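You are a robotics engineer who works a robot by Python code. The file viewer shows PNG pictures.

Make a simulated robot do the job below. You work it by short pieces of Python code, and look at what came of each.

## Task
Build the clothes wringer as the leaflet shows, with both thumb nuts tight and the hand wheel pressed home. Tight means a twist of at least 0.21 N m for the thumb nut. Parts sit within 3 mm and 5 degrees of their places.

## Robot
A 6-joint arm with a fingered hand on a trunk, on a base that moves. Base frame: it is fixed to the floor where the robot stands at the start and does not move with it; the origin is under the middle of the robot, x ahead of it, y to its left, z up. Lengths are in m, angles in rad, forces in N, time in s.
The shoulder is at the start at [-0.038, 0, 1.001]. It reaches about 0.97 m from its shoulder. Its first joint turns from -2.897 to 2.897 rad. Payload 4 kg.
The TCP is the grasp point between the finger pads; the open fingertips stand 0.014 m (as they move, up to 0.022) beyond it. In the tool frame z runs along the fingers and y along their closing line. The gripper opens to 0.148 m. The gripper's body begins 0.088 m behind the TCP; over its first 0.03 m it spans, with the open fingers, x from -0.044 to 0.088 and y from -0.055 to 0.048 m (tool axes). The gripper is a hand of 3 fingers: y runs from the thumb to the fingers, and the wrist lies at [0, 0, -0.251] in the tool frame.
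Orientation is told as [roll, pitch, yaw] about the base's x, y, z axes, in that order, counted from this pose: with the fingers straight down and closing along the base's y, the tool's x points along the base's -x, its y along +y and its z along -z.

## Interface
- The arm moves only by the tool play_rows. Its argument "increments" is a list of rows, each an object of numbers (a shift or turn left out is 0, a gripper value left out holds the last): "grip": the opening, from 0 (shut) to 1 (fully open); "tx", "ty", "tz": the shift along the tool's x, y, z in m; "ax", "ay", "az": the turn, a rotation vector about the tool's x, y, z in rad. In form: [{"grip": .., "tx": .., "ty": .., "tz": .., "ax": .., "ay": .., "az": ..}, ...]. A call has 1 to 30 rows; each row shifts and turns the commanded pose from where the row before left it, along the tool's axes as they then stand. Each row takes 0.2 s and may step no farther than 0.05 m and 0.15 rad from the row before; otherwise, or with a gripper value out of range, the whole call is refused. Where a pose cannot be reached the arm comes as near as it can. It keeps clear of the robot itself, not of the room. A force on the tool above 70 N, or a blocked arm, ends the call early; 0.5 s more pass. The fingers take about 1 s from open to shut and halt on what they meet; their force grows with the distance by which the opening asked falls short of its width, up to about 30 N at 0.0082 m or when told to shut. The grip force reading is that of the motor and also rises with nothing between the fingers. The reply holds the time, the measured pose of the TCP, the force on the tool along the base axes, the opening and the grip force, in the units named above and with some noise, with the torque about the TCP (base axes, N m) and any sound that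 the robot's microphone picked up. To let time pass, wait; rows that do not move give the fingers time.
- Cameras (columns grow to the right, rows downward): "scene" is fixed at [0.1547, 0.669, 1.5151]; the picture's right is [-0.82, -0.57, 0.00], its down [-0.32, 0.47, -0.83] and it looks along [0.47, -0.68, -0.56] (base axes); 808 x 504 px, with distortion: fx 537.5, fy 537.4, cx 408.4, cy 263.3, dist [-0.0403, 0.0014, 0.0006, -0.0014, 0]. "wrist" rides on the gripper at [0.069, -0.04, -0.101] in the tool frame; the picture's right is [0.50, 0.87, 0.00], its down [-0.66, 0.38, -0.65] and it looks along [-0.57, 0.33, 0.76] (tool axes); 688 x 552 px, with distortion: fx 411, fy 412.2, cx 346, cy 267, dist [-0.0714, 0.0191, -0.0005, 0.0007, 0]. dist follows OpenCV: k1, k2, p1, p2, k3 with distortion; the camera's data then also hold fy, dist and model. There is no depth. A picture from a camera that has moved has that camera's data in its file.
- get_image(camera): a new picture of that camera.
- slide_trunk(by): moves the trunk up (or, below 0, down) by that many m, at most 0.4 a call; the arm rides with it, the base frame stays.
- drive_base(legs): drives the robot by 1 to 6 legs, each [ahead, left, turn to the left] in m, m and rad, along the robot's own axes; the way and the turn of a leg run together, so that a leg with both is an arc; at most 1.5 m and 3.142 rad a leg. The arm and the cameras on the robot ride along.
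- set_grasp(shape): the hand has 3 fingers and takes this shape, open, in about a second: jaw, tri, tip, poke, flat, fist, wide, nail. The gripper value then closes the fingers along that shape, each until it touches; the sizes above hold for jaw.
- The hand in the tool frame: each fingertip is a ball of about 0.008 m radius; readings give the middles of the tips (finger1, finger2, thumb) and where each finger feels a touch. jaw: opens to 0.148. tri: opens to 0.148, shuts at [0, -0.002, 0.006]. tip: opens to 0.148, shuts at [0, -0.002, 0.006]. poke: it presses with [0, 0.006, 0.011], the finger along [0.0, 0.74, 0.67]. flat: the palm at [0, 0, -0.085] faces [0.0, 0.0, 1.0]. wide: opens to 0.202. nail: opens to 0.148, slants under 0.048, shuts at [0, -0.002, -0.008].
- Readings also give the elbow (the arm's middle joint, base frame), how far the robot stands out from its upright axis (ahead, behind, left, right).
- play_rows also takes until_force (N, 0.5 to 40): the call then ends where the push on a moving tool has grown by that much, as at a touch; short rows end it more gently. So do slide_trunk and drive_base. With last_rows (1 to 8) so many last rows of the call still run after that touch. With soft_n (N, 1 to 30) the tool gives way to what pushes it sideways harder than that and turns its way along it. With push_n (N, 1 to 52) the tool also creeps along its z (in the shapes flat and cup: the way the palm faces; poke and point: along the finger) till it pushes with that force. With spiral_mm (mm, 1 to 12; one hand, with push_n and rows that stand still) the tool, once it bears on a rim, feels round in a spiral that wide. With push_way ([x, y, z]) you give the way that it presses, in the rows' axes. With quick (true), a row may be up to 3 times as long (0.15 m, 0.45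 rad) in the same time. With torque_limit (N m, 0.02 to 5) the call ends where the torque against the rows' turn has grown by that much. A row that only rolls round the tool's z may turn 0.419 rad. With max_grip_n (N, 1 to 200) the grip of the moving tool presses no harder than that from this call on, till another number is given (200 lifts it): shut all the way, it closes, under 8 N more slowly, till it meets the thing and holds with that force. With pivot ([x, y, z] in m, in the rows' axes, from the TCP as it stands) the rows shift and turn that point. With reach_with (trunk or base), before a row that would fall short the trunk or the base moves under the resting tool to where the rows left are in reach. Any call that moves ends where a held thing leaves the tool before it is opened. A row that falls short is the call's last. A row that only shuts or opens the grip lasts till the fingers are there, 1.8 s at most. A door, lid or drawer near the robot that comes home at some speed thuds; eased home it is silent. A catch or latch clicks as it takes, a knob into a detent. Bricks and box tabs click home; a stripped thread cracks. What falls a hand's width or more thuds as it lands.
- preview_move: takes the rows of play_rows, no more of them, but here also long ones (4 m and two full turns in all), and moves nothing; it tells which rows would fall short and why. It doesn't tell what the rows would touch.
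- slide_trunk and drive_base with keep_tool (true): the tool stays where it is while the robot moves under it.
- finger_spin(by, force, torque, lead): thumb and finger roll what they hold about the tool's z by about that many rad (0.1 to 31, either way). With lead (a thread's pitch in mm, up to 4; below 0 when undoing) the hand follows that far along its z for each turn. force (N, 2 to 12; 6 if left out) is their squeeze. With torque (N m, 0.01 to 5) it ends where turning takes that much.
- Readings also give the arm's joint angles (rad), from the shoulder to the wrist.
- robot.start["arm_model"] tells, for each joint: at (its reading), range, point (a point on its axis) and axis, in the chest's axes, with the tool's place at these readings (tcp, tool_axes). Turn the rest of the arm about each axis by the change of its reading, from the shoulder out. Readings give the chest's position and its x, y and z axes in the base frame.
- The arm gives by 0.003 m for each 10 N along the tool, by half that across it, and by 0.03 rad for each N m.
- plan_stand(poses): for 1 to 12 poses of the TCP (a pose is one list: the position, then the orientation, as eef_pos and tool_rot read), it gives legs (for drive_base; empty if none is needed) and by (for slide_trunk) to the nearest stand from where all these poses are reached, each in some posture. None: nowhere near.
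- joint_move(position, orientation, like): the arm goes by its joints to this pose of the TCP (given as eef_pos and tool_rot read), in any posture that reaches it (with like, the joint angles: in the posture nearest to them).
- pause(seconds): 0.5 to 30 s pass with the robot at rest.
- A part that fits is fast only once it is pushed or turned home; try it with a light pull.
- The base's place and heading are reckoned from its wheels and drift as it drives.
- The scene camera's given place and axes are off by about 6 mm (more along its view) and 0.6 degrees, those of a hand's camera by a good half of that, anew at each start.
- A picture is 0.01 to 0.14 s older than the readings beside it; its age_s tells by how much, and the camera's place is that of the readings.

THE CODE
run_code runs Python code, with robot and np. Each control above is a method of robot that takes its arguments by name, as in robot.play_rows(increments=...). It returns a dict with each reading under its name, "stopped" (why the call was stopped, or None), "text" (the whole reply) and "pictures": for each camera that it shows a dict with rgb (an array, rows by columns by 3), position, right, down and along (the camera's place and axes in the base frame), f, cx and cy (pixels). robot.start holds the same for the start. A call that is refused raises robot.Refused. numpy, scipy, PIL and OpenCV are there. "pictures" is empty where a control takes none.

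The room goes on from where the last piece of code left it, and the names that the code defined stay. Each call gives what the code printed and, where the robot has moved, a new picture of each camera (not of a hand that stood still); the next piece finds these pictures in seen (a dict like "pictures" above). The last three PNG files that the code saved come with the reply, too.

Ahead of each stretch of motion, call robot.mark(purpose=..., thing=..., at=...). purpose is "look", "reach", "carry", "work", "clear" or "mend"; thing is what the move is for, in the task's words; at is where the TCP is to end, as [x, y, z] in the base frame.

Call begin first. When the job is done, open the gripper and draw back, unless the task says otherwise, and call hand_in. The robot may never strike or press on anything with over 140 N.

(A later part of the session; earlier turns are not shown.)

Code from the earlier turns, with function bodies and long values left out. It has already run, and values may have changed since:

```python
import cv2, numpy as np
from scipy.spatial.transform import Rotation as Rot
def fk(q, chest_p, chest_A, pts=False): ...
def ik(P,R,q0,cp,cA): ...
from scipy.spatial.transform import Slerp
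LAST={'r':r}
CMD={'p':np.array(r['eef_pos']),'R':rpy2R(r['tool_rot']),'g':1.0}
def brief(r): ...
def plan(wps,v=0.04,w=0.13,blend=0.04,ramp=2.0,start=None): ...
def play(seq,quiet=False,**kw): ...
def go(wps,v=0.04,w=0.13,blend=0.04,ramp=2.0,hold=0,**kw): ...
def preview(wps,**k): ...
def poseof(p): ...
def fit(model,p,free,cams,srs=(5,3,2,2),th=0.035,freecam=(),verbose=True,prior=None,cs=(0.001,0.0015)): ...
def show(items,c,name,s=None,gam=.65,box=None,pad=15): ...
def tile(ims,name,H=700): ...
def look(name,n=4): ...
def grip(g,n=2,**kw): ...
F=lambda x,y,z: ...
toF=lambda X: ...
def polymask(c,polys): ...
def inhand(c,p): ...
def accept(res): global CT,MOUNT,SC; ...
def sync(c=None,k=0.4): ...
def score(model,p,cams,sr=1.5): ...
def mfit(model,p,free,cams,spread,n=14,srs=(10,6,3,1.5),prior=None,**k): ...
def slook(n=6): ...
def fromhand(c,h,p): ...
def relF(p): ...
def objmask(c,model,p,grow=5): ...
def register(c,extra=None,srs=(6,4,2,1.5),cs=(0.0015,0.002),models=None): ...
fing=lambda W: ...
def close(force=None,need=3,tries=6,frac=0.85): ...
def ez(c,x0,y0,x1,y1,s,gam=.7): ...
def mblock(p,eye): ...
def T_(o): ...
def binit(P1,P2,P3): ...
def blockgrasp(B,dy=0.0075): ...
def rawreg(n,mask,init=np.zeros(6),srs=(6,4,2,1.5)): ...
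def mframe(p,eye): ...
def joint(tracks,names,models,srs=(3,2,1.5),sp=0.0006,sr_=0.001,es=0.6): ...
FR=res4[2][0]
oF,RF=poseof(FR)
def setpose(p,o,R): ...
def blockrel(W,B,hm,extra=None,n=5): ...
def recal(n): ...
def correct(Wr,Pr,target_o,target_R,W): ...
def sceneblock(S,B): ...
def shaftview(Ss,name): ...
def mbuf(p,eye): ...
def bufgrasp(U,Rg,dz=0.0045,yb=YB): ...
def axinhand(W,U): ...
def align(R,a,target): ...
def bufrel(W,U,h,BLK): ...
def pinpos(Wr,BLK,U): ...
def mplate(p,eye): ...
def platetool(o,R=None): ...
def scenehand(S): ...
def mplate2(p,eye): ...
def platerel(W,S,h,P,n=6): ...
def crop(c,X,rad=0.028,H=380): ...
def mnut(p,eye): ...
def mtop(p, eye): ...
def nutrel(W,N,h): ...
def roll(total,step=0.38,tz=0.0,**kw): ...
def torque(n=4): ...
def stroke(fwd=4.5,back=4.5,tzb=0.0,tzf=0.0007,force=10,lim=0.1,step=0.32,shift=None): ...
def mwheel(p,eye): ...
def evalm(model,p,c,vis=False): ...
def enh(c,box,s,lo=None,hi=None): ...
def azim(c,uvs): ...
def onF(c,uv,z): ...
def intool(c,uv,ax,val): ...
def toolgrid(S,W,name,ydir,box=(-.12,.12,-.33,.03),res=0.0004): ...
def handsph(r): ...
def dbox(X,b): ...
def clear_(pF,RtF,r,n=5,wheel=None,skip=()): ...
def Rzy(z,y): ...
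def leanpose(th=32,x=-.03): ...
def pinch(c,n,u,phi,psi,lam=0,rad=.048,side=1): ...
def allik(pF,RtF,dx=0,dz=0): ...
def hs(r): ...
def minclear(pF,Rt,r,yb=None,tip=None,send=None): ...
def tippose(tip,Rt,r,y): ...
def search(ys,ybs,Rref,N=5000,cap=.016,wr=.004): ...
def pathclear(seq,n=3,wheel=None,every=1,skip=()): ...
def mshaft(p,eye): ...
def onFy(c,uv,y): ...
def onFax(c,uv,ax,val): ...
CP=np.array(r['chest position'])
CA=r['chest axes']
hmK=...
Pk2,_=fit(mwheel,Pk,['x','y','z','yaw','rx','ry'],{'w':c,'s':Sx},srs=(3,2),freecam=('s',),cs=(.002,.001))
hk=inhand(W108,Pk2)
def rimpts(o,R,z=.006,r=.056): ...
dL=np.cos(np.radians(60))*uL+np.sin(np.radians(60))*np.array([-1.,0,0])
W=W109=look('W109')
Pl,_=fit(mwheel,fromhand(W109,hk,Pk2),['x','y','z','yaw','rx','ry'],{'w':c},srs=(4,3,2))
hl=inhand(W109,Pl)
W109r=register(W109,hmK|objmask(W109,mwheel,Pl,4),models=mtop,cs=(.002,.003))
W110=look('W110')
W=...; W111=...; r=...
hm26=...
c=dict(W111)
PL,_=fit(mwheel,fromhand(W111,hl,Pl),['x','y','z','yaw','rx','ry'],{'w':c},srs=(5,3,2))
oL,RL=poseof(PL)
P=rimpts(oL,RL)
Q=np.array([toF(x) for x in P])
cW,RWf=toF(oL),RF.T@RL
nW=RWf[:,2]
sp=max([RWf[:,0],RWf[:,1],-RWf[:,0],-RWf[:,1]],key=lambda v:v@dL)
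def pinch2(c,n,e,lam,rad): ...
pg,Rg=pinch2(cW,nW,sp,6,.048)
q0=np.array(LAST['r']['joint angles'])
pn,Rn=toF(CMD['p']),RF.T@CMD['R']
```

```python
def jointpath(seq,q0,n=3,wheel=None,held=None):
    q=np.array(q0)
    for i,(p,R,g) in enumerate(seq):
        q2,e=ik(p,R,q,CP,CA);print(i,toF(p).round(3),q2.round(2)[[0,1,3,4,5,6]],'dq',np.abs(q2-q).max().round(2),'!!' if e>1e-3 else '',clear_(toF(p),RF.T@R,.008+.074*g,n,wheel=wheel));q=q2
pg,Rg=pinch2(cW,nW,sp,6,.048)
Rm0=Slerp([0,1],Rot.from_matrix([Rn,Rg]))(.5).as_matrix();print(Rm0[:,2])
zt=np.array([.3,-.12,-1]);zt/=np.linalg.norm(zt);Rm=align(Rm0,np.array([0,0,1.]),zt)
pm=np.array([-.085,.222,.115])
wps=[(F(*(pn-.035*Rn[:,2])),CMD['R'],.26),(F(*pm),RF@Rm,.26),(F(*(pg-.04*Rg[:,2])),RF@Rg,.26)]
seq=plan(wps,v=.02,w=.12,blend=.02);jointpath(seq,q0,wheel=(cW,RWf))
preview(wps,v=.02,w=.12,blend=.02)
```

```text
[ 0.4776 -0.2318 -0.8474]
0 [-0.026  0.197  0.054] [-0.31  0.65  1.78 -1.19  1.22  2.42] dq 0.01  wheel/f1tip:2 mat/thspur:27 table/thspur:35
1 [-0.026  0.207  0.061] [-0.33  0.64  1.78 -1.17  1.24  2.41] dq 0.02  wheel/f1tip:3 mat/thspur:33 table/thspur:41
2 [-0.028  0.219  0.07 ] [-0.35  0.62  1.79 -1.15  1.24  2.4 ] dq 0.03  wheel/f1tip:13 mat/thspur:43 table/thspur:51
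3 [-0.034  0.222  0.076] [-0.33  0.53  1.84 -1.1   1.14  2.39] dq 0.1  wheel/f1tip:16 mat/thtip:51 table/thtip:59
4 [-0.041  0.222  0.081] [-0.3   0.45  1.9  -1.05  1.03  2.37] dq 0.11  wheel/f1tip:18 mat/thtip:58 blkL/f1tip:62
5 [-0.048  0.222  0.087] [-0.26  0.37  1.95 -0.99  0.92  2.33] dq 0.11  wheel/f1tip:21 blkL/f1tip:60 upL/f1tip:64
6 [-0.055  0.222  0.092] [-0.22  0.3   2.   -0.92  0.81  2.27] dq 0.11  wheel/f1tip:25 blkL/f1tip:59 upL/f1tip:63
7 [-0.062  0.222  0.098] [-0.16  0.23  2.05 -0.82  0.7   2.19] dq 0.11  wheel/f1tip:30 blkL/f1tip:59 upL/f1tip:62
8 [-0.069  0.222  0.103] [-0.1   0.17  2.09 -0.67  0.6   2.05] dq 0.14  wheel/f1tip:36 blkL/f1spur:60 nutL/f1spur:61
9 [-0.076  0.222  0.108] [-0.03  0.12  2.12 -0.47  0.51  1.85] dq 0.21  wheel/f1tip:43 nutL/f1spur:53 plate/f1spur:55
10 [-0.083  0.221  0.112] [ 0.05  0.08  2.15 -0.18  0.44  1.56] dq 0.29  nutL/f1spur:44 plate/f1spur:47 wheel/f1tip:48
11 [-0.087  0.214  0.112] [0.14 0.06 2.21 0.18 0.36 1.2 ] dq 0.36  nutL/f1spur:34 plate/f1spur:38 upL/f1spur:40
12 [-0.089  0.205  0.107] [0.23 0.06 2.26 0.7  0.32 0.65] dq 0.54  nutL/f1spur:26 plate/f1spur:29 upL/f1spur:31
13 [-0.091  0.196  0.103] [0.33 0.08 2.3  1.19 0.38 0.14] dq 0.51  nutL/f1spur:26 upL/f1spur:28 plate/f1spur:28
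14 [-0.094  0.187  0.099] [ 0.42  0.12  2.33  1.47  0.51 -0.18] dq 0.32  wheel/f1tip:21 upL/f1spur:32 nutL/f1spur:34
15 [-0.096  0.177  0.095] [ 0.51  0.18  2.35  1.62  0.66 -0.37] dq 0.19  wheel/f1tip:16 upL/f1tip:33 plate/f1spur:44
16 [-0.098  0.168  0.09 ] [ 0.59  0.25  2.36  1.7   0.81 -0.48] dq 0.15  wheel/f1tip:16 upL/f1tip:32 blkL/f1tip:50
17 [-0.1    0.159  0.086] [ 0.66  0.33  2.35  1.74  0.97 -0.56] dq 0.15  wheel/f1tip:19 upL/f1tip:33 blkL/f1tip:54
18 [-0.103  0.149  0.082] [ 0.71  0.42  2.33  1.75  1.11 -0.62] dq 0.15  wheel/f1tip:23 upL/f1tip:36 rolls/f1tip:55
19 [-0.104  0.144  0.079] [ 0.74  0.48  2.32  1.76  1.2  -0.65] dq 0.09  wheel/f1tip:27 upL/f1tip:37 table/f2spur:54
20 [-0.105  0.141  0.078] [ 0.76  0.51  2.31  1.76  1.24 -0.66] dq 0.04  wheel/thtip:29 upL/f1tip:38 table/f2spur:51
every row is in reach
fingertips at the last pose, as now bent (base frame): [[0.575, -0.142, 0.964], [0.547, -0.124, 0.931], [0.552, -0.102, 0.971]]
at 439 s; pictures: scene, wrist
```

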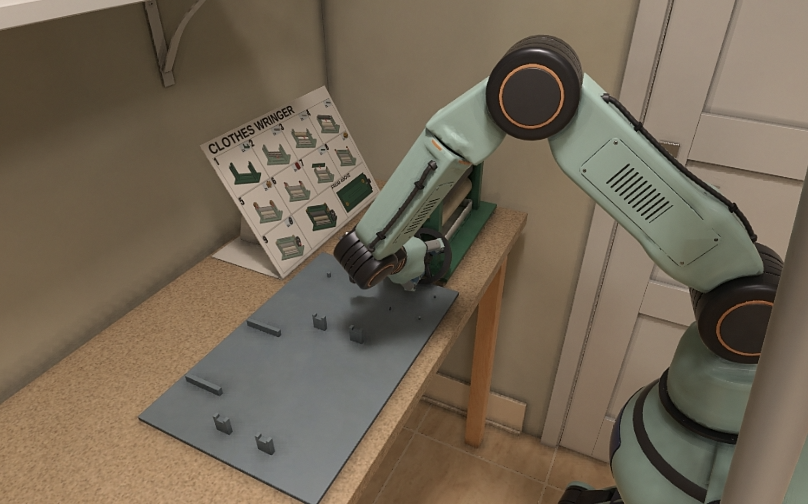

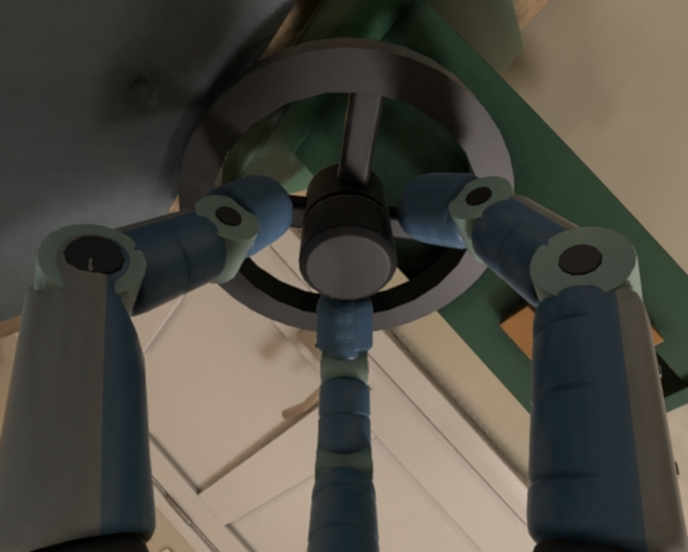

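```python
zt=np.array([.13,-.03,-1]);zt/=np.linalg.norm(zt);Rm=align(Rm0,np.array([0,0,1.]),zt)
pm=np.array([-.095,.228,.112])
wps=[(F(*(pn-.036*Rn[:,2])),CMD['R'],.26),(F(*pm),RF@Rm,.26),(F(*(pg-.04*Rg[:,2])),RF@Rg,.26)]
seq=plan(wps,v=.02,w=.125,blend=.02);jointpath(seq[8:],q0,n=2,wheel=(cW,RWf))
robot.mark(purpose='reach',thing='hand wheel: take it by the rim, as the wall leaves no room behind the knob',at=F(*pg).tolist())
r=play(seq+[seq[-1]])
W=W112=look('W112');S112=slook(4)
```

```text
0 [-0.077  0.227  0.101] [-0.08  0.2   2.01 -0.45  0.72  1.82] dq 0.75  wheel/f1tip:36 blkL/f1spur:59
1 [-0.086  0.227  0.107] [-0.    0.16  2.03 -0.24  0.68  1.62] dq 0.21  wheel/f1tip:43 nutL/f1spur:54
2 [-0.093  0.226  0.11 ] [ 0.08  0.14  2.05 -0.    0.67  1.38] dq 0.23  nutL/f1spur:45 plate/f1spur:47
3 [-0.096  0.219  0.108] [0.16 0.11 2.12 0.22 0.57 1.15] dq 0.23  nutL/f1spur:36 plate/f1spur:38
4 [-0.097  0.209  0.105] [0.25 0.1  2.18 0.53 0.5  0.82] dq 0.33  nutL/f1spur:29 upL/f1spur:31
5 [-0.098  0.199  0.101] [0.34 0.11 2.23 0.9  0.5  0.42] dq 0.39  upL/f1spur:28 wheel/f1tip:28
6 [-0.099  0.189  0.097] [0.43 0.14 2.27 1.22 0.56 0.07] dq 0.35  wheel/f1tip:20 upL/f1spur:32
7 [-0.1    0.179  0.093] [ 0.52  0.18  2.31  1.45  0.68 -0.19] dq 0.26  wheel/f1tip:15 upL/f1tip:38
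8 [-0.101  0.17   0.089] [ 0.59  0.25  2.33  1.59  0.81 -0.37] dq 0.18  wheel/f1tip:15 upL/f1tip:35
9 [-0.103  0.16   0.085] [ 0.66  0.33  2.33  1.68  0.96 -0.5 ] dq 0.15  wheel/f1tip:18 upL/f1tip:35
10 [-0.104  0.15   0.082] [ 0.72  0.42  2.33  1.73  1.11 -0.59] dq 0.15  wheel/f1tip:23 upL/f1tip:36
11 [-0.104  0.144  0.079] [ 0.75  0.48  2.32  1.75  1.2  -0.64] dq 0.09  wheel/f1tip:27 upL/f1tip:38
12 [-0.105  0.141  0.078] [ 0.76  0.51  2.31  1.76  1.24 -0.66] dq 0.04  wheel/thtip:29 upL/f1tip:38
t 443.6 pos [0.5532, -0.1266, 0.9569] rpy° [-56.32  46.52 147.88] F [-0.1, 0.4, -0.1] M [0.05, 0.01, -0.02] open 0.0395 gf 0.1 stop None
    fingertips: [[0.0229, 0.0133, 0.0055], [-0.0226, 0.0131, 0.0062], [-0.0002, -0.027, 0.0053]] | joint angles: [0.757, 0.503, 0.0, 2.309, 1.752, 1.234, -0.651] | joints allow a turn about the tool's z of: [3.665, -2.269]
at 444 s; pictures: scene, wrist
```

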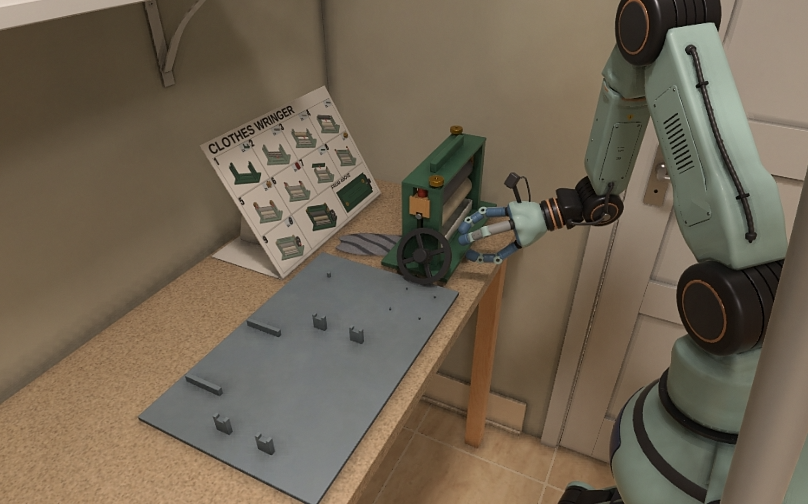

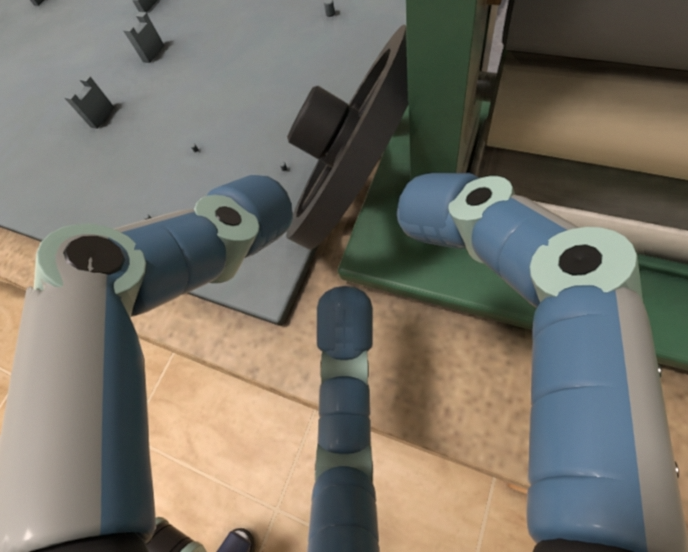

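```python
hm26=polymask(W,[[(0,552),(25,290),(33,250),(70,220),(130,226),(195,200),(222,180),(265,170),(294,188),(294,225),(255,262),(230,286),(138,318),(150,370),(158,552)],[(688,552),(645,300),(640,255),(600,225),(545,212),(500,173),(430,168),(395,190),(395,235),(445,252),(490,280),(530,310),(526,552)],[(314,284),(376,284),(380,552),(305,552)]])
c=dict(W112);c['mask']=hm26;Sx=dict(S112);Sx['mask']=scenehand(S112)
P1,_=fit(mwheel,PL,['x','y','z','yaw','rx','ry'],{'w':c},srs=(6,4,3,2),prior=dict(yaw=.03,rx=.03,ry=.03))
P2,_=fit(mwheel,P1,['x','y','z','yaw','rx','ry'],{'w':c,'s':Sx},srs=(3,2,1.5),freecam=('s',),cs=(.002,.001))
W112r=register(W112,hm26|objmask(W112,mwheel,P2,4),models=mtop,cs=(.002,.003))
a=show([(mwheel,P2),(mtop,FR)],W112,None,box=(250,0,520,300),s=3);b=show([(mwheel,P2)],S112,None,box=(385,210,475,300),s=10);tile([a,b],'a.png',900)
for P_ in(PL,P1,P2):
    o,R=poseof(P_);P=rimpts(o,R);Q=np.array([toF(x) for x in P]);print(toF(o).round(4),'foot',Q[P[:,2].argmin()].round(4),'top',Q[Q[:,1].argmin()].round(4),'n',(RF.T@R[:,2]).round(3),'spoke',max([RF.T@R[:,0],RF.T@R[:,1],-RF.T@R[:,0],-RF.T@R[:,1]],key=lambda v:v@dL).round(3))
```

```text
x=0.6267±0.3, y=-0.0911±0.2, z=0.9127±0.4, yaw=146.90°±1.24, rx=41.98°±0.93, ry=48.27°±0.75
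   {'w': (101, 0.41)} 
x=0.6265±0.3, y=-0.0912±0.2, z=0.9129±0.4, yaw=147.33°±0.42, rx=42.26°±0.32, ry=47.97°±0.26
   {'w': (100, 0.4), 's': (329, 0.28)} [-0.5 -0.1 -2.1  0.3  0.4 -0.3]

   {'c': (52, 0.2)} [0.4 1.9 0.4 1.9 0.1 0.3]
tool shift (frame mm) [0.7 2.  0.5]
[-0.0248  0.1638  0.0354] foot [-0.0248  0.1992 -0.0084] top [-0.0236  0.1385  0.0857] n [0.011 0.84  0.542] spoke [-0.856 -0.273  0.439]
[-0.0264  0.1628  0.0352] foot [-0.0247  0.1962 -0.0101] top [-0.0216  0.1396  0.0864] n [0.047 0.862 0.504] spoke [-0.869 -0.214  0.447]
[-0.0266  0.1627  0.0355] foot [-0.0253  0.1961 -0.0098] top [-0.0214  0.1395  0.0865] n [0.046 0.862 0.505] spoke [-0.865 -0.218  0.452]
at 444 s; pictures: a.png
```

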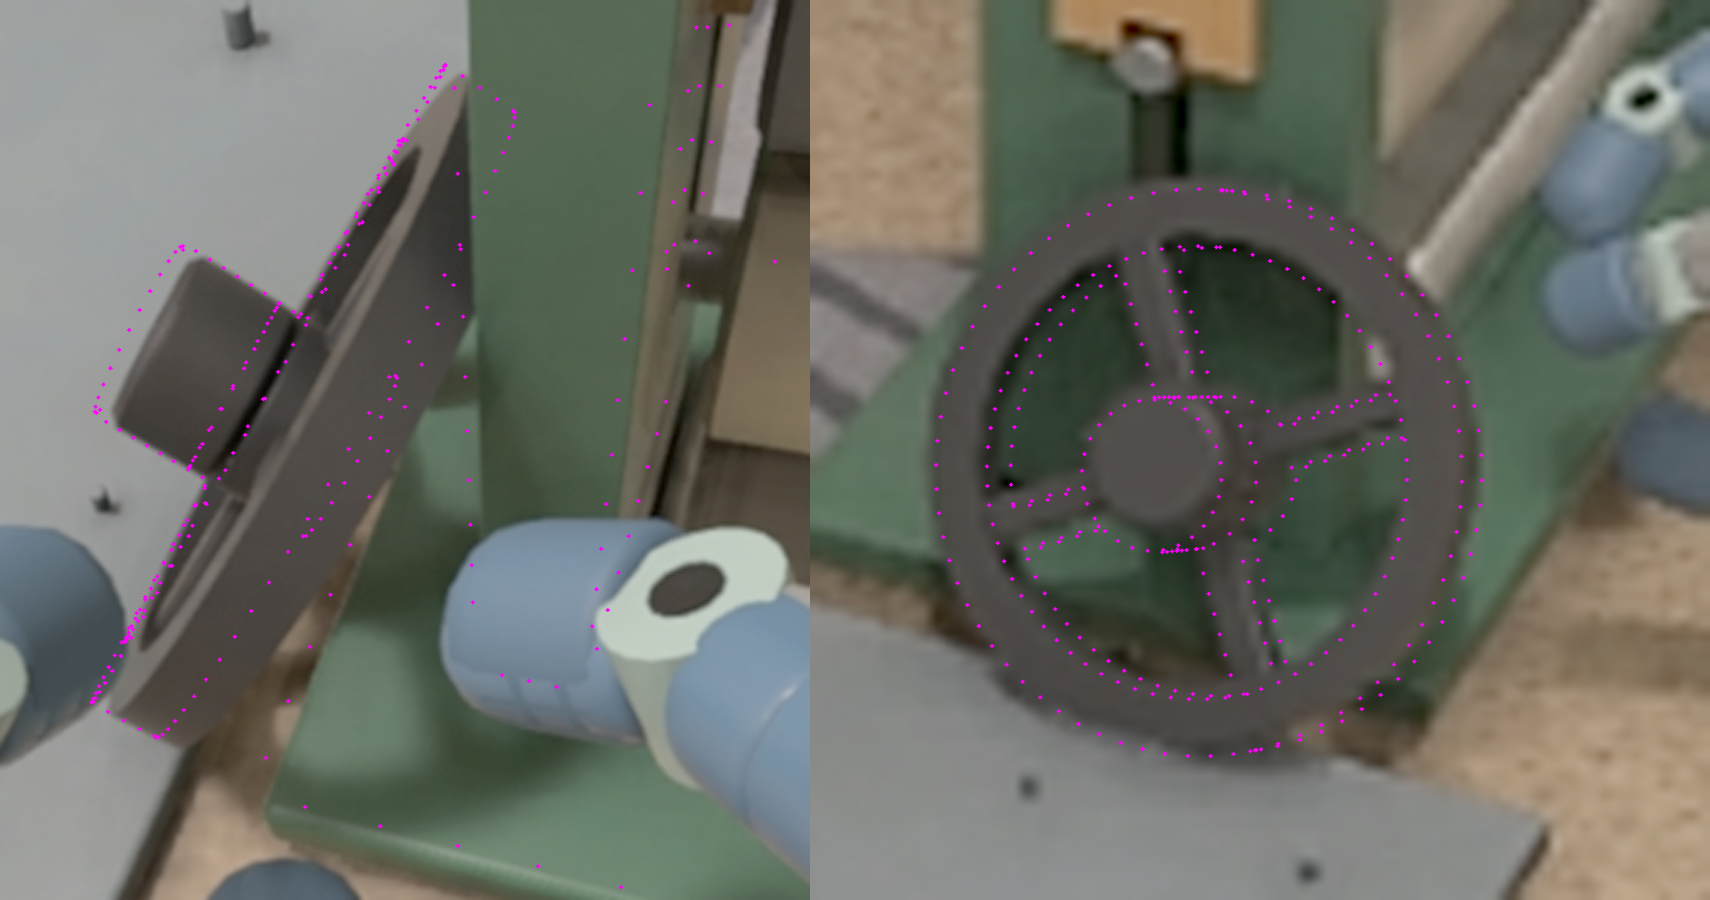

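```python
c['mask']=hm26|polymask(W112,[[(404,0),(500,0),(500,200),(408,200)]])
o,R=poseof(PL);P0=setpose(PL,o-.004*R[:,2],R)
P1=mfit(mwheel,P0,['x','y','z'],{'w':c},dict(x=.002,y=.002,z=.002),n=10,srs=(4,3,1.5))
P2,_=fit(mwheel,P1,['x','y','z','yaw','rx','ry'],{'w':c,'s':Sx},srs=(2,1.5,1.5),freecam=('s',),cs=(.002,.001))
a=show([(mwheel,P2)],W112,None,box=(250,0,520,300),s=3);b=show([(mwheel,P2)],S112,None,box=(385,210,475,300),s=10);tile([a,b],'a.png',900)
for P_ in(PL,P1,P2):
    o,R=poseof(P_);P=rimpts(o,R);Q=np.array([toF(x) for x in P]);print(toF(o).round(4),'foot',Q[P[:,2].argmin()].round(4),'top',Q[Q[:,1].argmin()].round(4),'n',(RF.T@R[:,2]).round(3),'spoke',max([RF.T@R[:,0],RF.T@R[:,1],-RF.T@R[:,0],-RF.T@R[:,1]],key=lambda v:v@dL).round(3))
```

```text
score 153.7
x=0.6257±0.2, y=-0.0946±0.2, z=0.9139±0.3
   {'w': (199, 0.3)} 
x=0.6266±0.2, y=-0.0937±0.2, z=0.9127±0.4, yaw=146.86°±0.39, rx=38.63°±0.29, ry=46.97°±0.22
   {'w': (203, 0.29), 's': (338, 0.23)} [-2.5 -0.3 -0.1  0.   0.4 -0.5]
[-0.0248  0.1638  0.0354] foot [-0.0248  0.1992 -0.0084] top [-0.0236  0.1385  0.0857] n [0.011 0.84  0.542] spoke [-0.856 -0.273  0.439]
[-0.0279  0.1595  0.0364] foot [-0.028   0.1949 -0.0074] top [-0.0267  0.1342  0.0867] n [0.011 0.84  0.542] spoke [-0.856 -0.273  0.439]
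[-0.0269  0.1602  0.0352] foot [-0.0272  0.1957 -0.0086] top [-0.0265  0.1349  0.0855] n [0.005 0.84  0.542] spoke [-0.863 -0.27   0.427]
at 444 s; pictures: a.png
```

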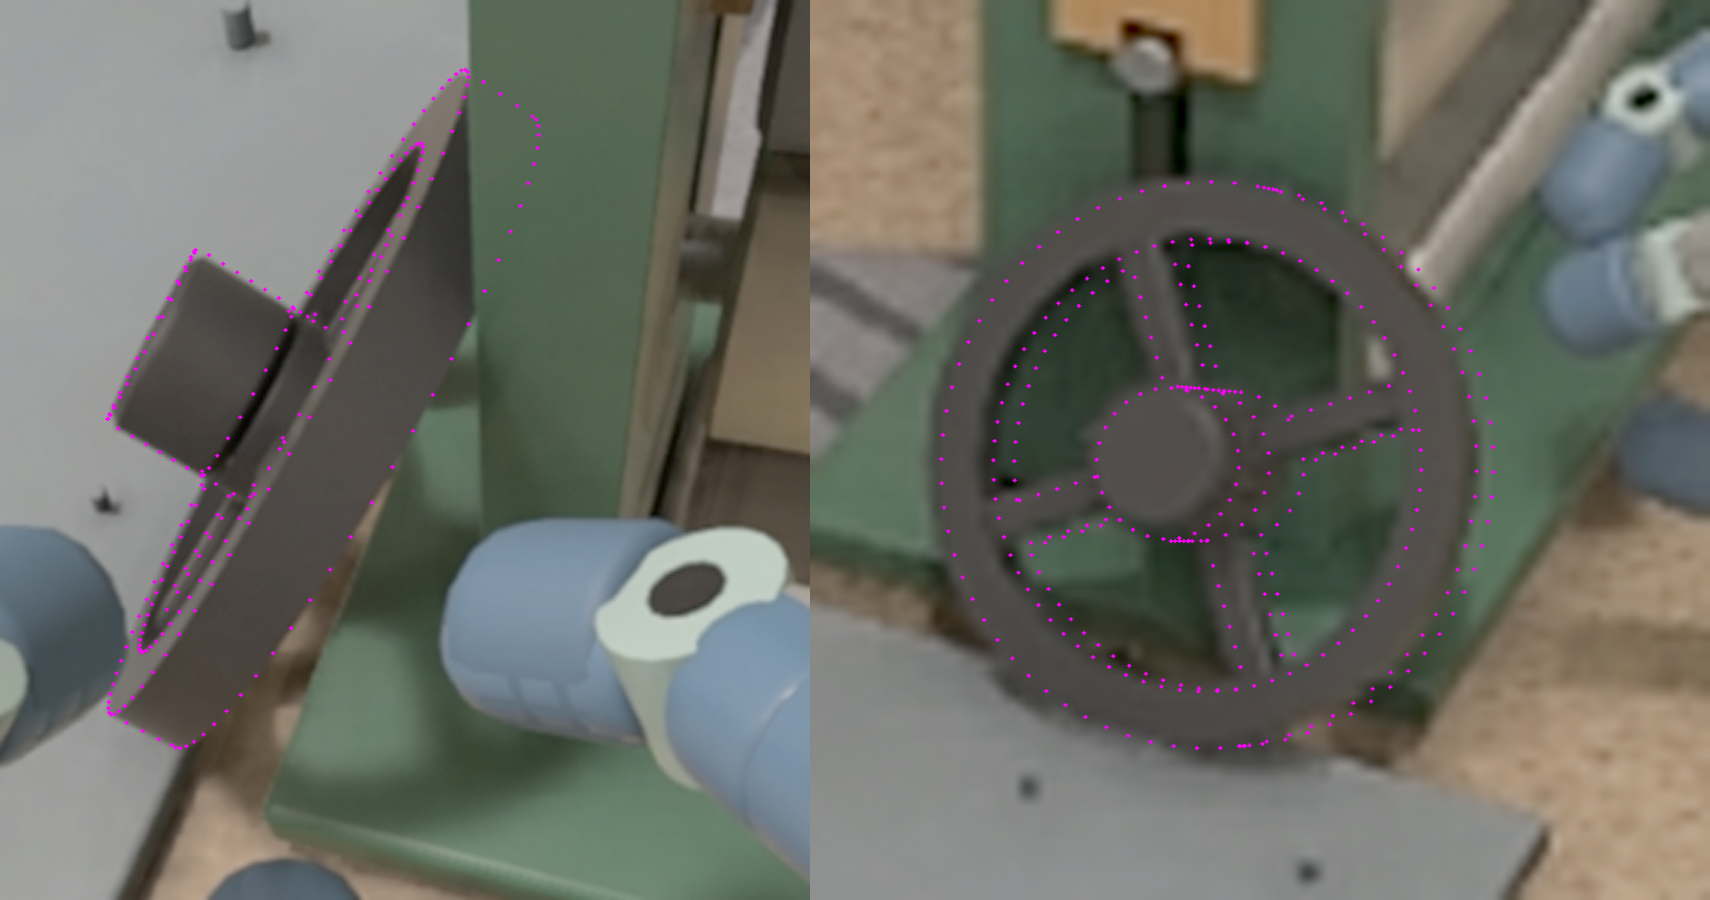

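```python
o,R=poseof(P2);cW,RWf=toF(o),RF.T@R;nW=RWf[:,2];sp=max([RWf[:,0],RWf[:,1],-RWf[:,0],-RWf[:,1]],key=lambda v:v@dL)
e3=min([Rot.from_rotvec(nW*np.radians(s)).apply(sp) for s in(2.5,-2.5)],key=lambda v:v[2])
pg,Rg=pinch2(cW,nW,e3,6,.0475)
off=np.array([.0007,.003,0])
print(clear_(pg+off,Rg,.027,wheel=(cW+off,RWf)))
dR=(RF@Rg)@W112['tool'][1].T;dp=F(*pg)-W112['tool'][0];print(RF.T@dp,np.degrees(Rot.from_matrix(dR).as_rotvec()))
pT,RT=CMD['p']+dp,dR@CMD['R']
r=go([(pT-.02*RT[:,2],RT,None),(pT,RT,None)],v=.01,blend=.008,hold=1,until_force=4)
W=W113=look('W113')
c=dict(W113);c['mask']=hm26|polymask(W113,[[(404,0),(500,0),(500,200),(408,200)]])
P3=mfit(mwheel,P2,['x','y','z'],{'w':c},dict(x=.001,y=.001,z=.001),n=6,srs=(4,3,1.5))
P3,_=fit(mwheel,P3,['x','y','z','yaw','rx','ry'],{'w':c},srs=(2,1.5),prior=dict(yaw=.01,rx=.01,ry=.01))
h=inhand(W113,P3);print([ (h[1].T@(np.array(t)-h[0])).round(4) for t in r['fingertips']],[np.hypot(*(h[1].T@(np.array(t)-h[0]))[:2]).round(4) for t in r['fingertips']])
a=show([(mwheel,P3)],W113,'a.png',box=(200,20,520,380),s=3)
```

```text
wheel/f2tip:3 upL/f1tip:8 base/f2tip:25 table/f2spur:27 rolls/f1tip:33
[ 0.0303  0.0134 -0.0197] [ 0.6486 -2.8155 -1.4495]
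t 445.7 pos [0.5806, -0.107, 0.9377] rpy° [-59.64  48.24 143.98] F [-0.6, -0.3, 0.9] M [0.03, 0.01, 0.0] open 0.0395 gf 0.0 stop None
    fingertips: [[0.0229, 0.0133, 0.0055], [-0.0226, 0.0131, 0.0062], [-0.0002, -0.027, 0.0053]] | joint angles: [0.667, 0.586, 0.0, 2.29, 1.901, 1.267, -0.737] | joints allow a turn about the tool's z of: [3.665, -2.269]
score 161.7
x=0.6261±0.1, y=-0.0925±0.1, z=0.9122±0.2
   {'w': (202, 0.28)} 
x=0.6264±0.1, y=-0.0921±0.1, z=0.9114±0.2, yaw=146.92°±0.39, rx=38.59°±0.29, ry=46.92°±0.22
   {'w': (202, 0.25)} 
[array([-0.0214,  0.0481, -0.0053]), array([ 0.024 ,  0.0455, -0.0049]), array([0.0017, 0.0516, 0.0349])] [np.float64(0.0526), np.float64(0.0514), np.float64(0.0516)]
at 446 s; pictures: scene, wrist, a.png
```

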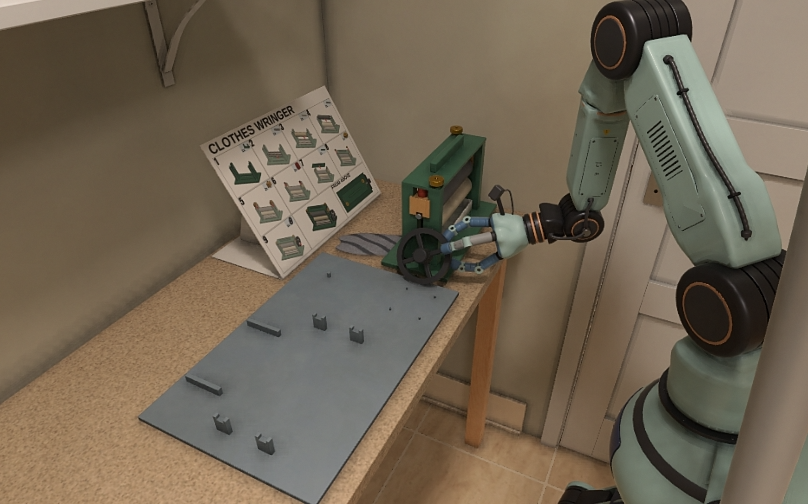

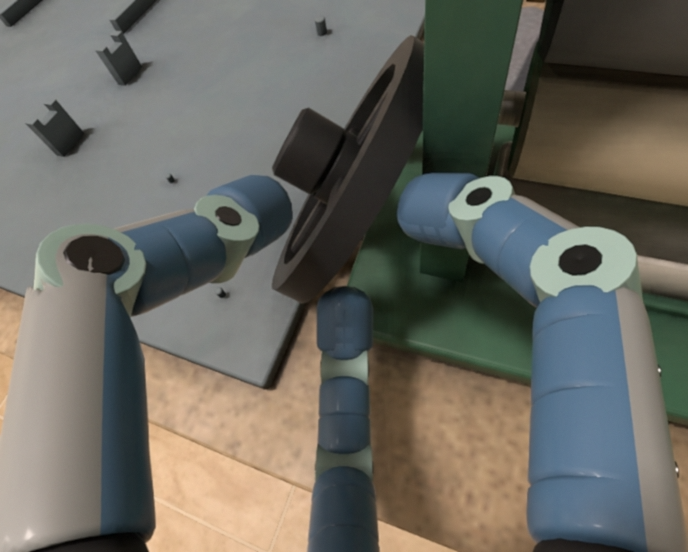

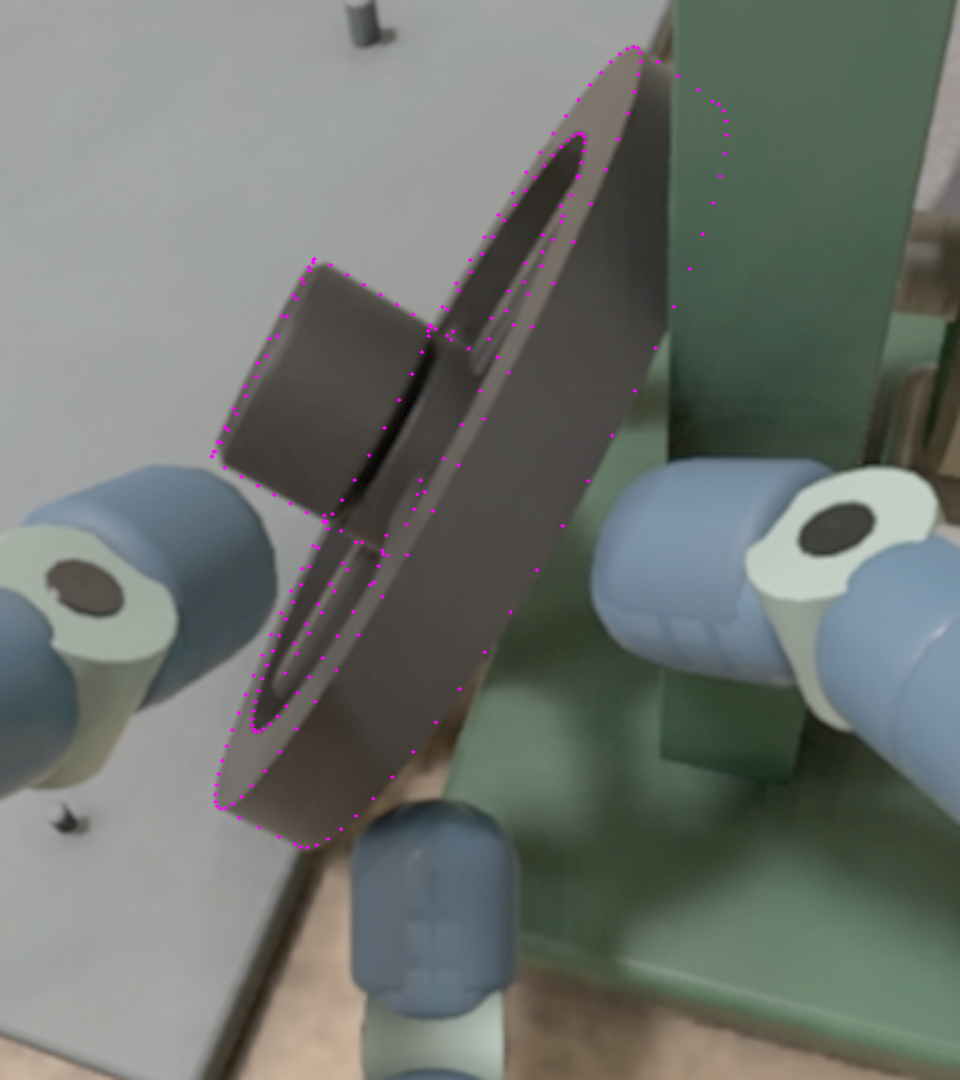

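```python
r=play([(CMD['p']+CMD['R']@[0,.0005,.0012],CMD['R'],CMD['g'])],quiet=True)
r=close(20,frac=.55)
r=robot.pause(seconds=.6);LAST['r']=r;brief(r)
W=W114=look('W114')
```

```text
t 451.7 pos [0.5814, -0.1073, 0.9376] rpy° [-59.64  48.24 143.98] F [0.2, 0.6, -0.3] M [0.01, -0.05, 0.01] open 0.0148 gf 20.0 stop None
    mean force: [-0.17, 0.44, 0.08] | fingertips: [[0.0036, 0.0047, 0.0045], [-0.0068, 0.0042, 0.0032], [-0.0002, -0.0176, 0.0055]] | touch: [[0.0004, 0.002, 0.0037], -, [-0.0005, -0.0127, 0.005]] | joint angles: [0.665, 0.586, 0.0, 2.288, 1.902, 1.267, -0.737]
t 452.3 pos [0.5814, -0.1073, 0.9376] rpy° [-59.64  48.24 143.98] F [0.5, 0.6, 0.4] M [-0.02, 0.0, 0.01] open 0.0148 gf 20.1 stop None
    mean force: [-0.06, 0.15, -0.15] | fingertips: [[0.0036, 0.0047, 0.0045], [-0.0068, 0.0042, 0.0032], [-0.0002, -0.0176, 0.0055]] | touch: [[0.0012, 0.002, 0.0041], -, [0.0004, -0.0133, 0.0038]] | joint angles: [0.665, 0.586, 0.0, 2.288, 1.902, 1.267, -0.737]
at 452 s; pictures: scene, wrist
```

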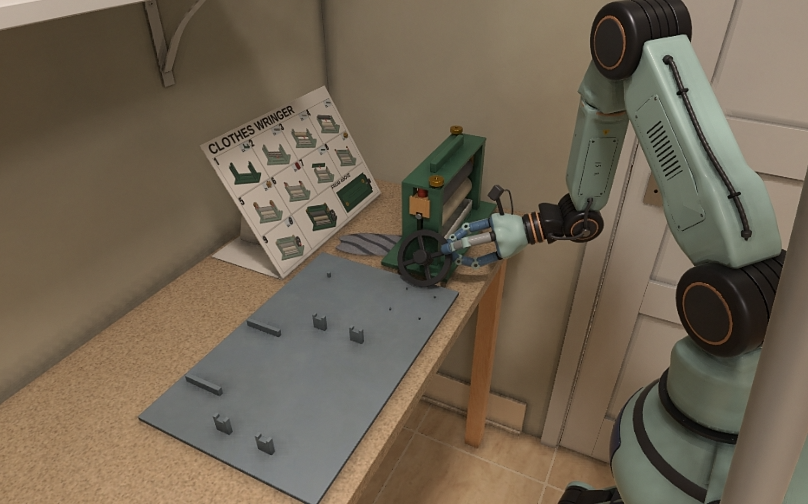

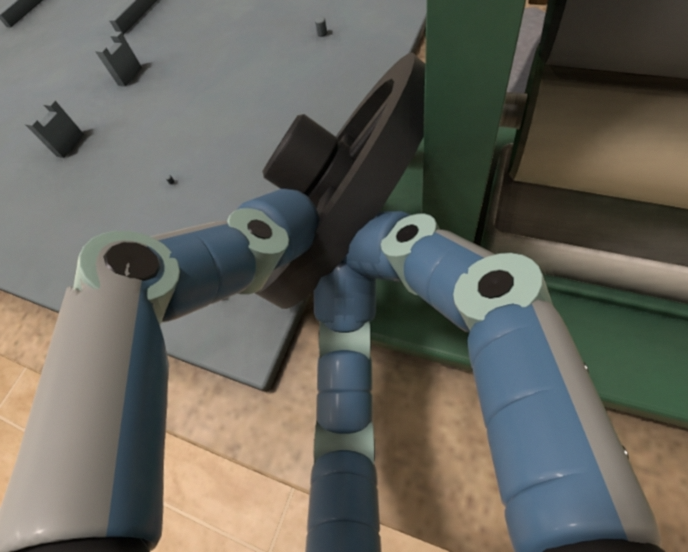

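```python
hmR=polymask(W,[[(0,552),(62,292),(75,250),(110,228),(160,232),(222,215),(255,195),(295,185),(320,205),(320,240),(285,275),(250,296),(170,325),(172,370),(166,552)],[(688,552),(630,450),(590,360),(550,290),(535,255),(490,240),(440,212),(390,208),(355,228),(342,262),(312,275),(310,330),(305,552),(380,552),(378,285),(410,290),(465,330),(470,380),(508,552)]])
c=dict(W114);c['mask']=hmR|polymask(W114,[[(420,0),(500,0),(500,200),(421,200)]])
S114=slook(6);Sx=dict(S114);Sx['mask']=scenehand(S114)
P4=mfit(mwheel,P3,['x','y','z','yaw','rx','ry'],{'w':c},dict(x=.003,y=.003,z=.003,yaw=.06,rx=.06,ry=.06),n=30,srs=(8,5,3,1.5))
P4,_=fit(mwheel,P4,['x','y','z','yaw','rx','ry'],{'w':c,'s':Sx},srs=(4,2,1.5),freecam=('s',),cs=(.002,.001))
h=inhand(W114,P4);print('origin in hand',h[0].round(4),'axis',h[1][:,2].round(3))
print([ (h[1].T@(np.array(t)-h[0])).round(4) for t in r['fingertips']],[np.hypot(*(h[1].T@(np.array(t)-h[0]))[:2]).round(4) for t in r['fingertips']])
o,R=poseof(P4);P=rimpts(o,R);Q=np.array([toF(x) for x in P]);print(toF(o).round(4),'foot',Q[P[:,2].argmin()].round(4),'top',Q[Q[:,1].argmin()].round(4),'n',(RF.T@R[:,2]).round(3))
a=show([(mwheel,P4)],W114,None,box=(200,20,520,380),s=3);b=show([(mwheel,P4)],S114,None,box=(385,205,505,305),s=9);tile([a,b],'a.png',900)
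```

```text
score 95.4
x=0.6210±0.2, y=-0.0902±0.2, z=0.9104±0.2, yaw=152.73°±0.49, rx=42.38°±0.29, ry=36.32°±0.39
   {'w': (122, 0.24)} 
x=0.6208±0.2, y=-0.0896±0.1, z=0.9096±0.2, yaw=154.37°±0.28, rx=43.18°±0.18, ry=34.95°±0.24
   {'w': (134, 0.2), 's': (293, 0.19)} [-3.4 -0.4 -0.9  0.2  0.6 -0.7]
origin in hand [-0.0061  0.0106  0.0493] axis [ 0.091 -0.989  0.115]
[array([0.0021, 0.0462, 0.0016]), array([0.0125, 0.0449, 0.001 ]), array([0.0081, 0.0462, 0.0234])] [np.float64(0.0462), np.float64(0.0466), np.float64(0.047)]
[-0.032   0.1653  0.0322] foot [-0.0301  0.204  -0.0087] top [-0.0274  0.136   0.0801] n [0.055 0.793 0.606]
at 452 s; pictures: a.png
```

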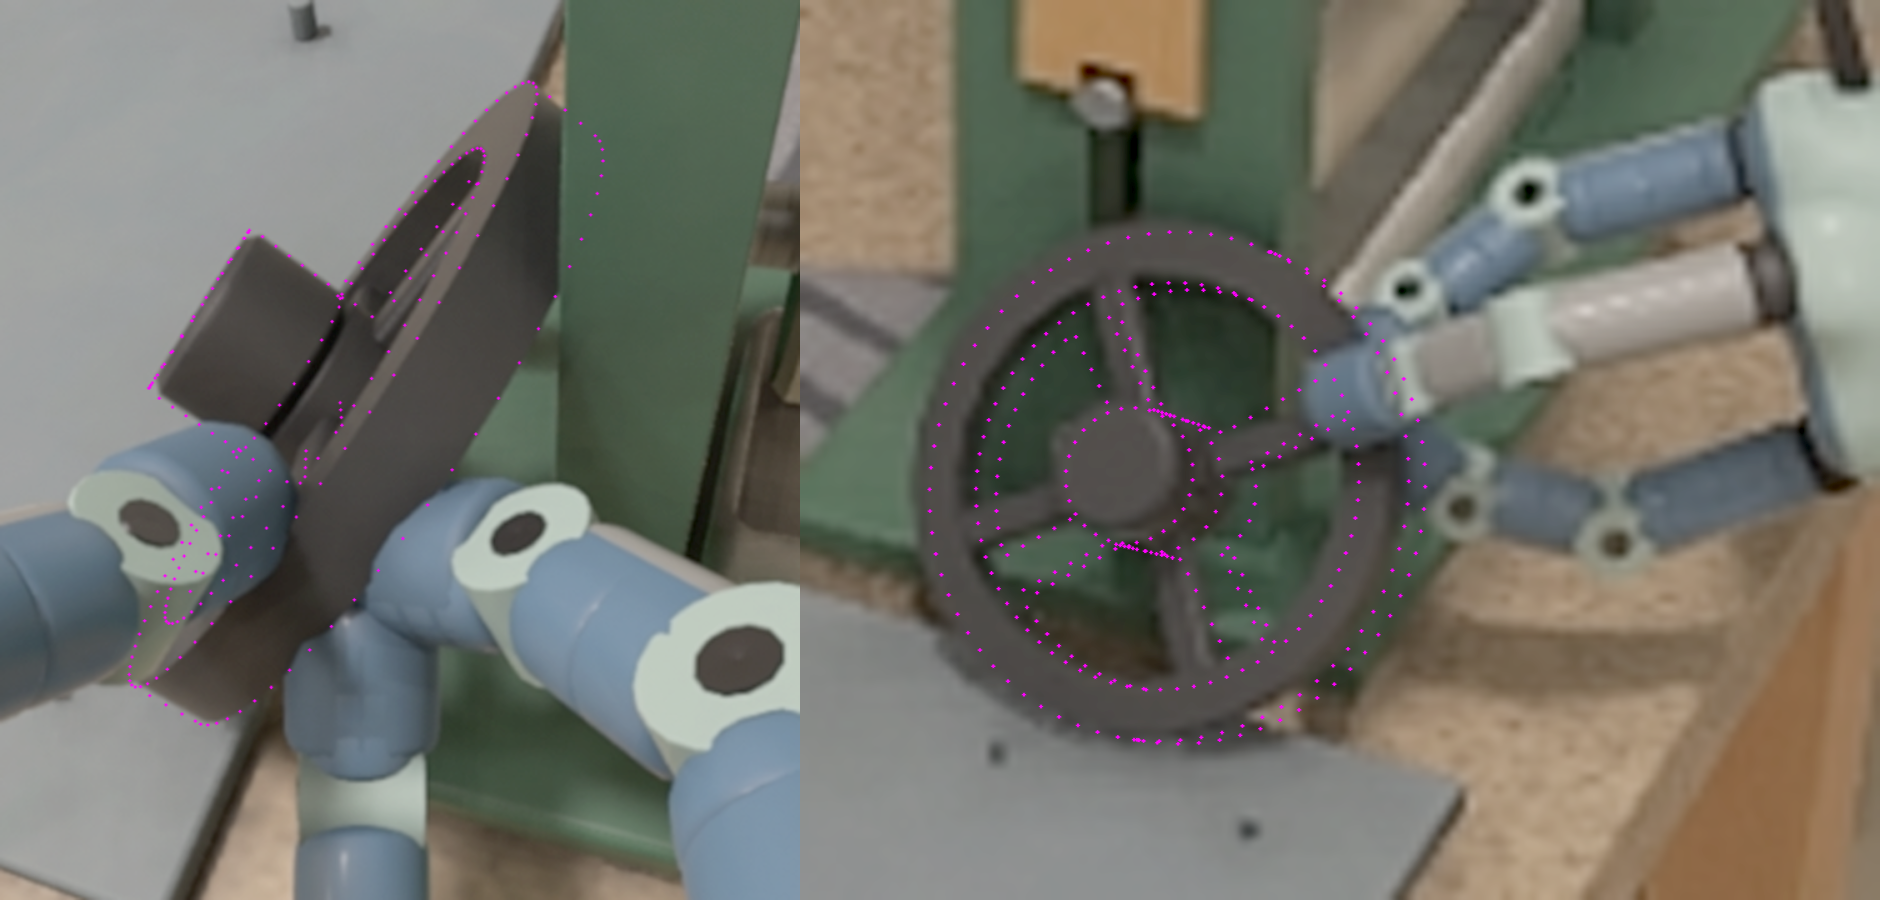

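```python
h4=h
robot.mark(purpose='carry',thing='hand wheel to the long shaft end',at=F(-.045,-.19,.09).tolist())
r=go([(CMD['p']+RF@[-.008,.008,.02],None,None)],v=.006,hold=3)
W=W115=look('W115');S115=slook(6)
def fitheld(W,S,h,P,mask=None,spread=.001,ang=.02,n=8):
    c=dict(W);c['mask']=hmR if mask is None else hmR|mask
    P=mfit(mwheel,fromhand(W,h,P),['x','y','z','yaw','rx','ry'],{'w':c},dict(x=spread,y=spread,z=spread,yaw=ang,rx=ang,ry=ang),n=n,srs=(5,3,1.5))
    if S is not None:
        Sx=dict(S);Sx['mask']=scenehand(S);P,cc=fit(mwheel,P,['x','y','z','yaw','rx','ry'],{'w':c,'s':Sx},srs=(4,2,1.5),freecam=('s',),cs=(.002,.001))
    h=inhand(W,P);print('origin in hand',h[0].round(4),'axis',h[1][:,2].round(3),'spoke',h[1][:,1].round(3))
    T=[h[1].T@(np.array(t)-h[0]) for t in W['tips']];print([t.round(4) for t in T],[round(float(np.hypot(*t[:2])),4) for t in T])
    return P,h,(cc['s'] if S is not None else None)
P5,h5,Sc=fitheld(W115,S115,h4,P4)
a=show([(mwheel,P5)],W115,None,box=(200,20,520,380),s=3);b=show([(mwheel,P5)],Sc,None,box=(385,195,505,295),s=9);tile([a,b],'a.png',900)
```

```text
t 454.2 pos [0.5726, -0.1007, 0.9565] rpy° [-59.47  48.19 144.16] F [0.7, 0.4, -2.0] M [-0.01, 0.03, -0.01] open 0.0145 gf 19.6 stop None
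    mean force: [-0.18, 0.05, -0.95] | fingertips: [[0.0036, 0.0047, 0.0045], [-0.0068, 0.0042, 0.0032], [0.0005, -0.0172, 0.005]] | touch: [[0.0012, 0.0021, 0.0045], -, [-0.0001, -0.013, 0.0043]] | joint angles: [0.67, 0.518, 0.0, 2.334, 1.89, 1.26, -0.716] | joints allow a turn about the tool's z of: [3.665, -2.269]
score 89.1
x=0.6089±0.1, y=-0.0839±0.2, z=0.9260±0.3, yaw=155.16°±0.58, rx=46.44°±0.34, ry=34.99°±0.52
   {'w': (109, 0.2)} 
x=0.6086±0.1, y=-0.0830±0.1, z=0.9247±0.2, yaw=148.69°±0.36, rx=42.24°±0.24, ry=39.73°±0.26
   {'w': (143, 0.22), 's': (321, 0.19)} [-3.3  0.3 -0.8  0.1  0.7 -0.6]
origin in hand [-0.0112  0.0125  0.0483] axis [ 0.074 -0.985  0.154] spoke [ 0.14  -0.143 -0.98 ]
[array([-0.0083,  0.0461,  0.0021]), array([0.0022, 0.046 , 0.0016]), array([-0.0033,  0.0483,  0.0235])] [0.0468, 0.046, 0.0484]
at 454 s; pictures: scene, wrist, a.png
```

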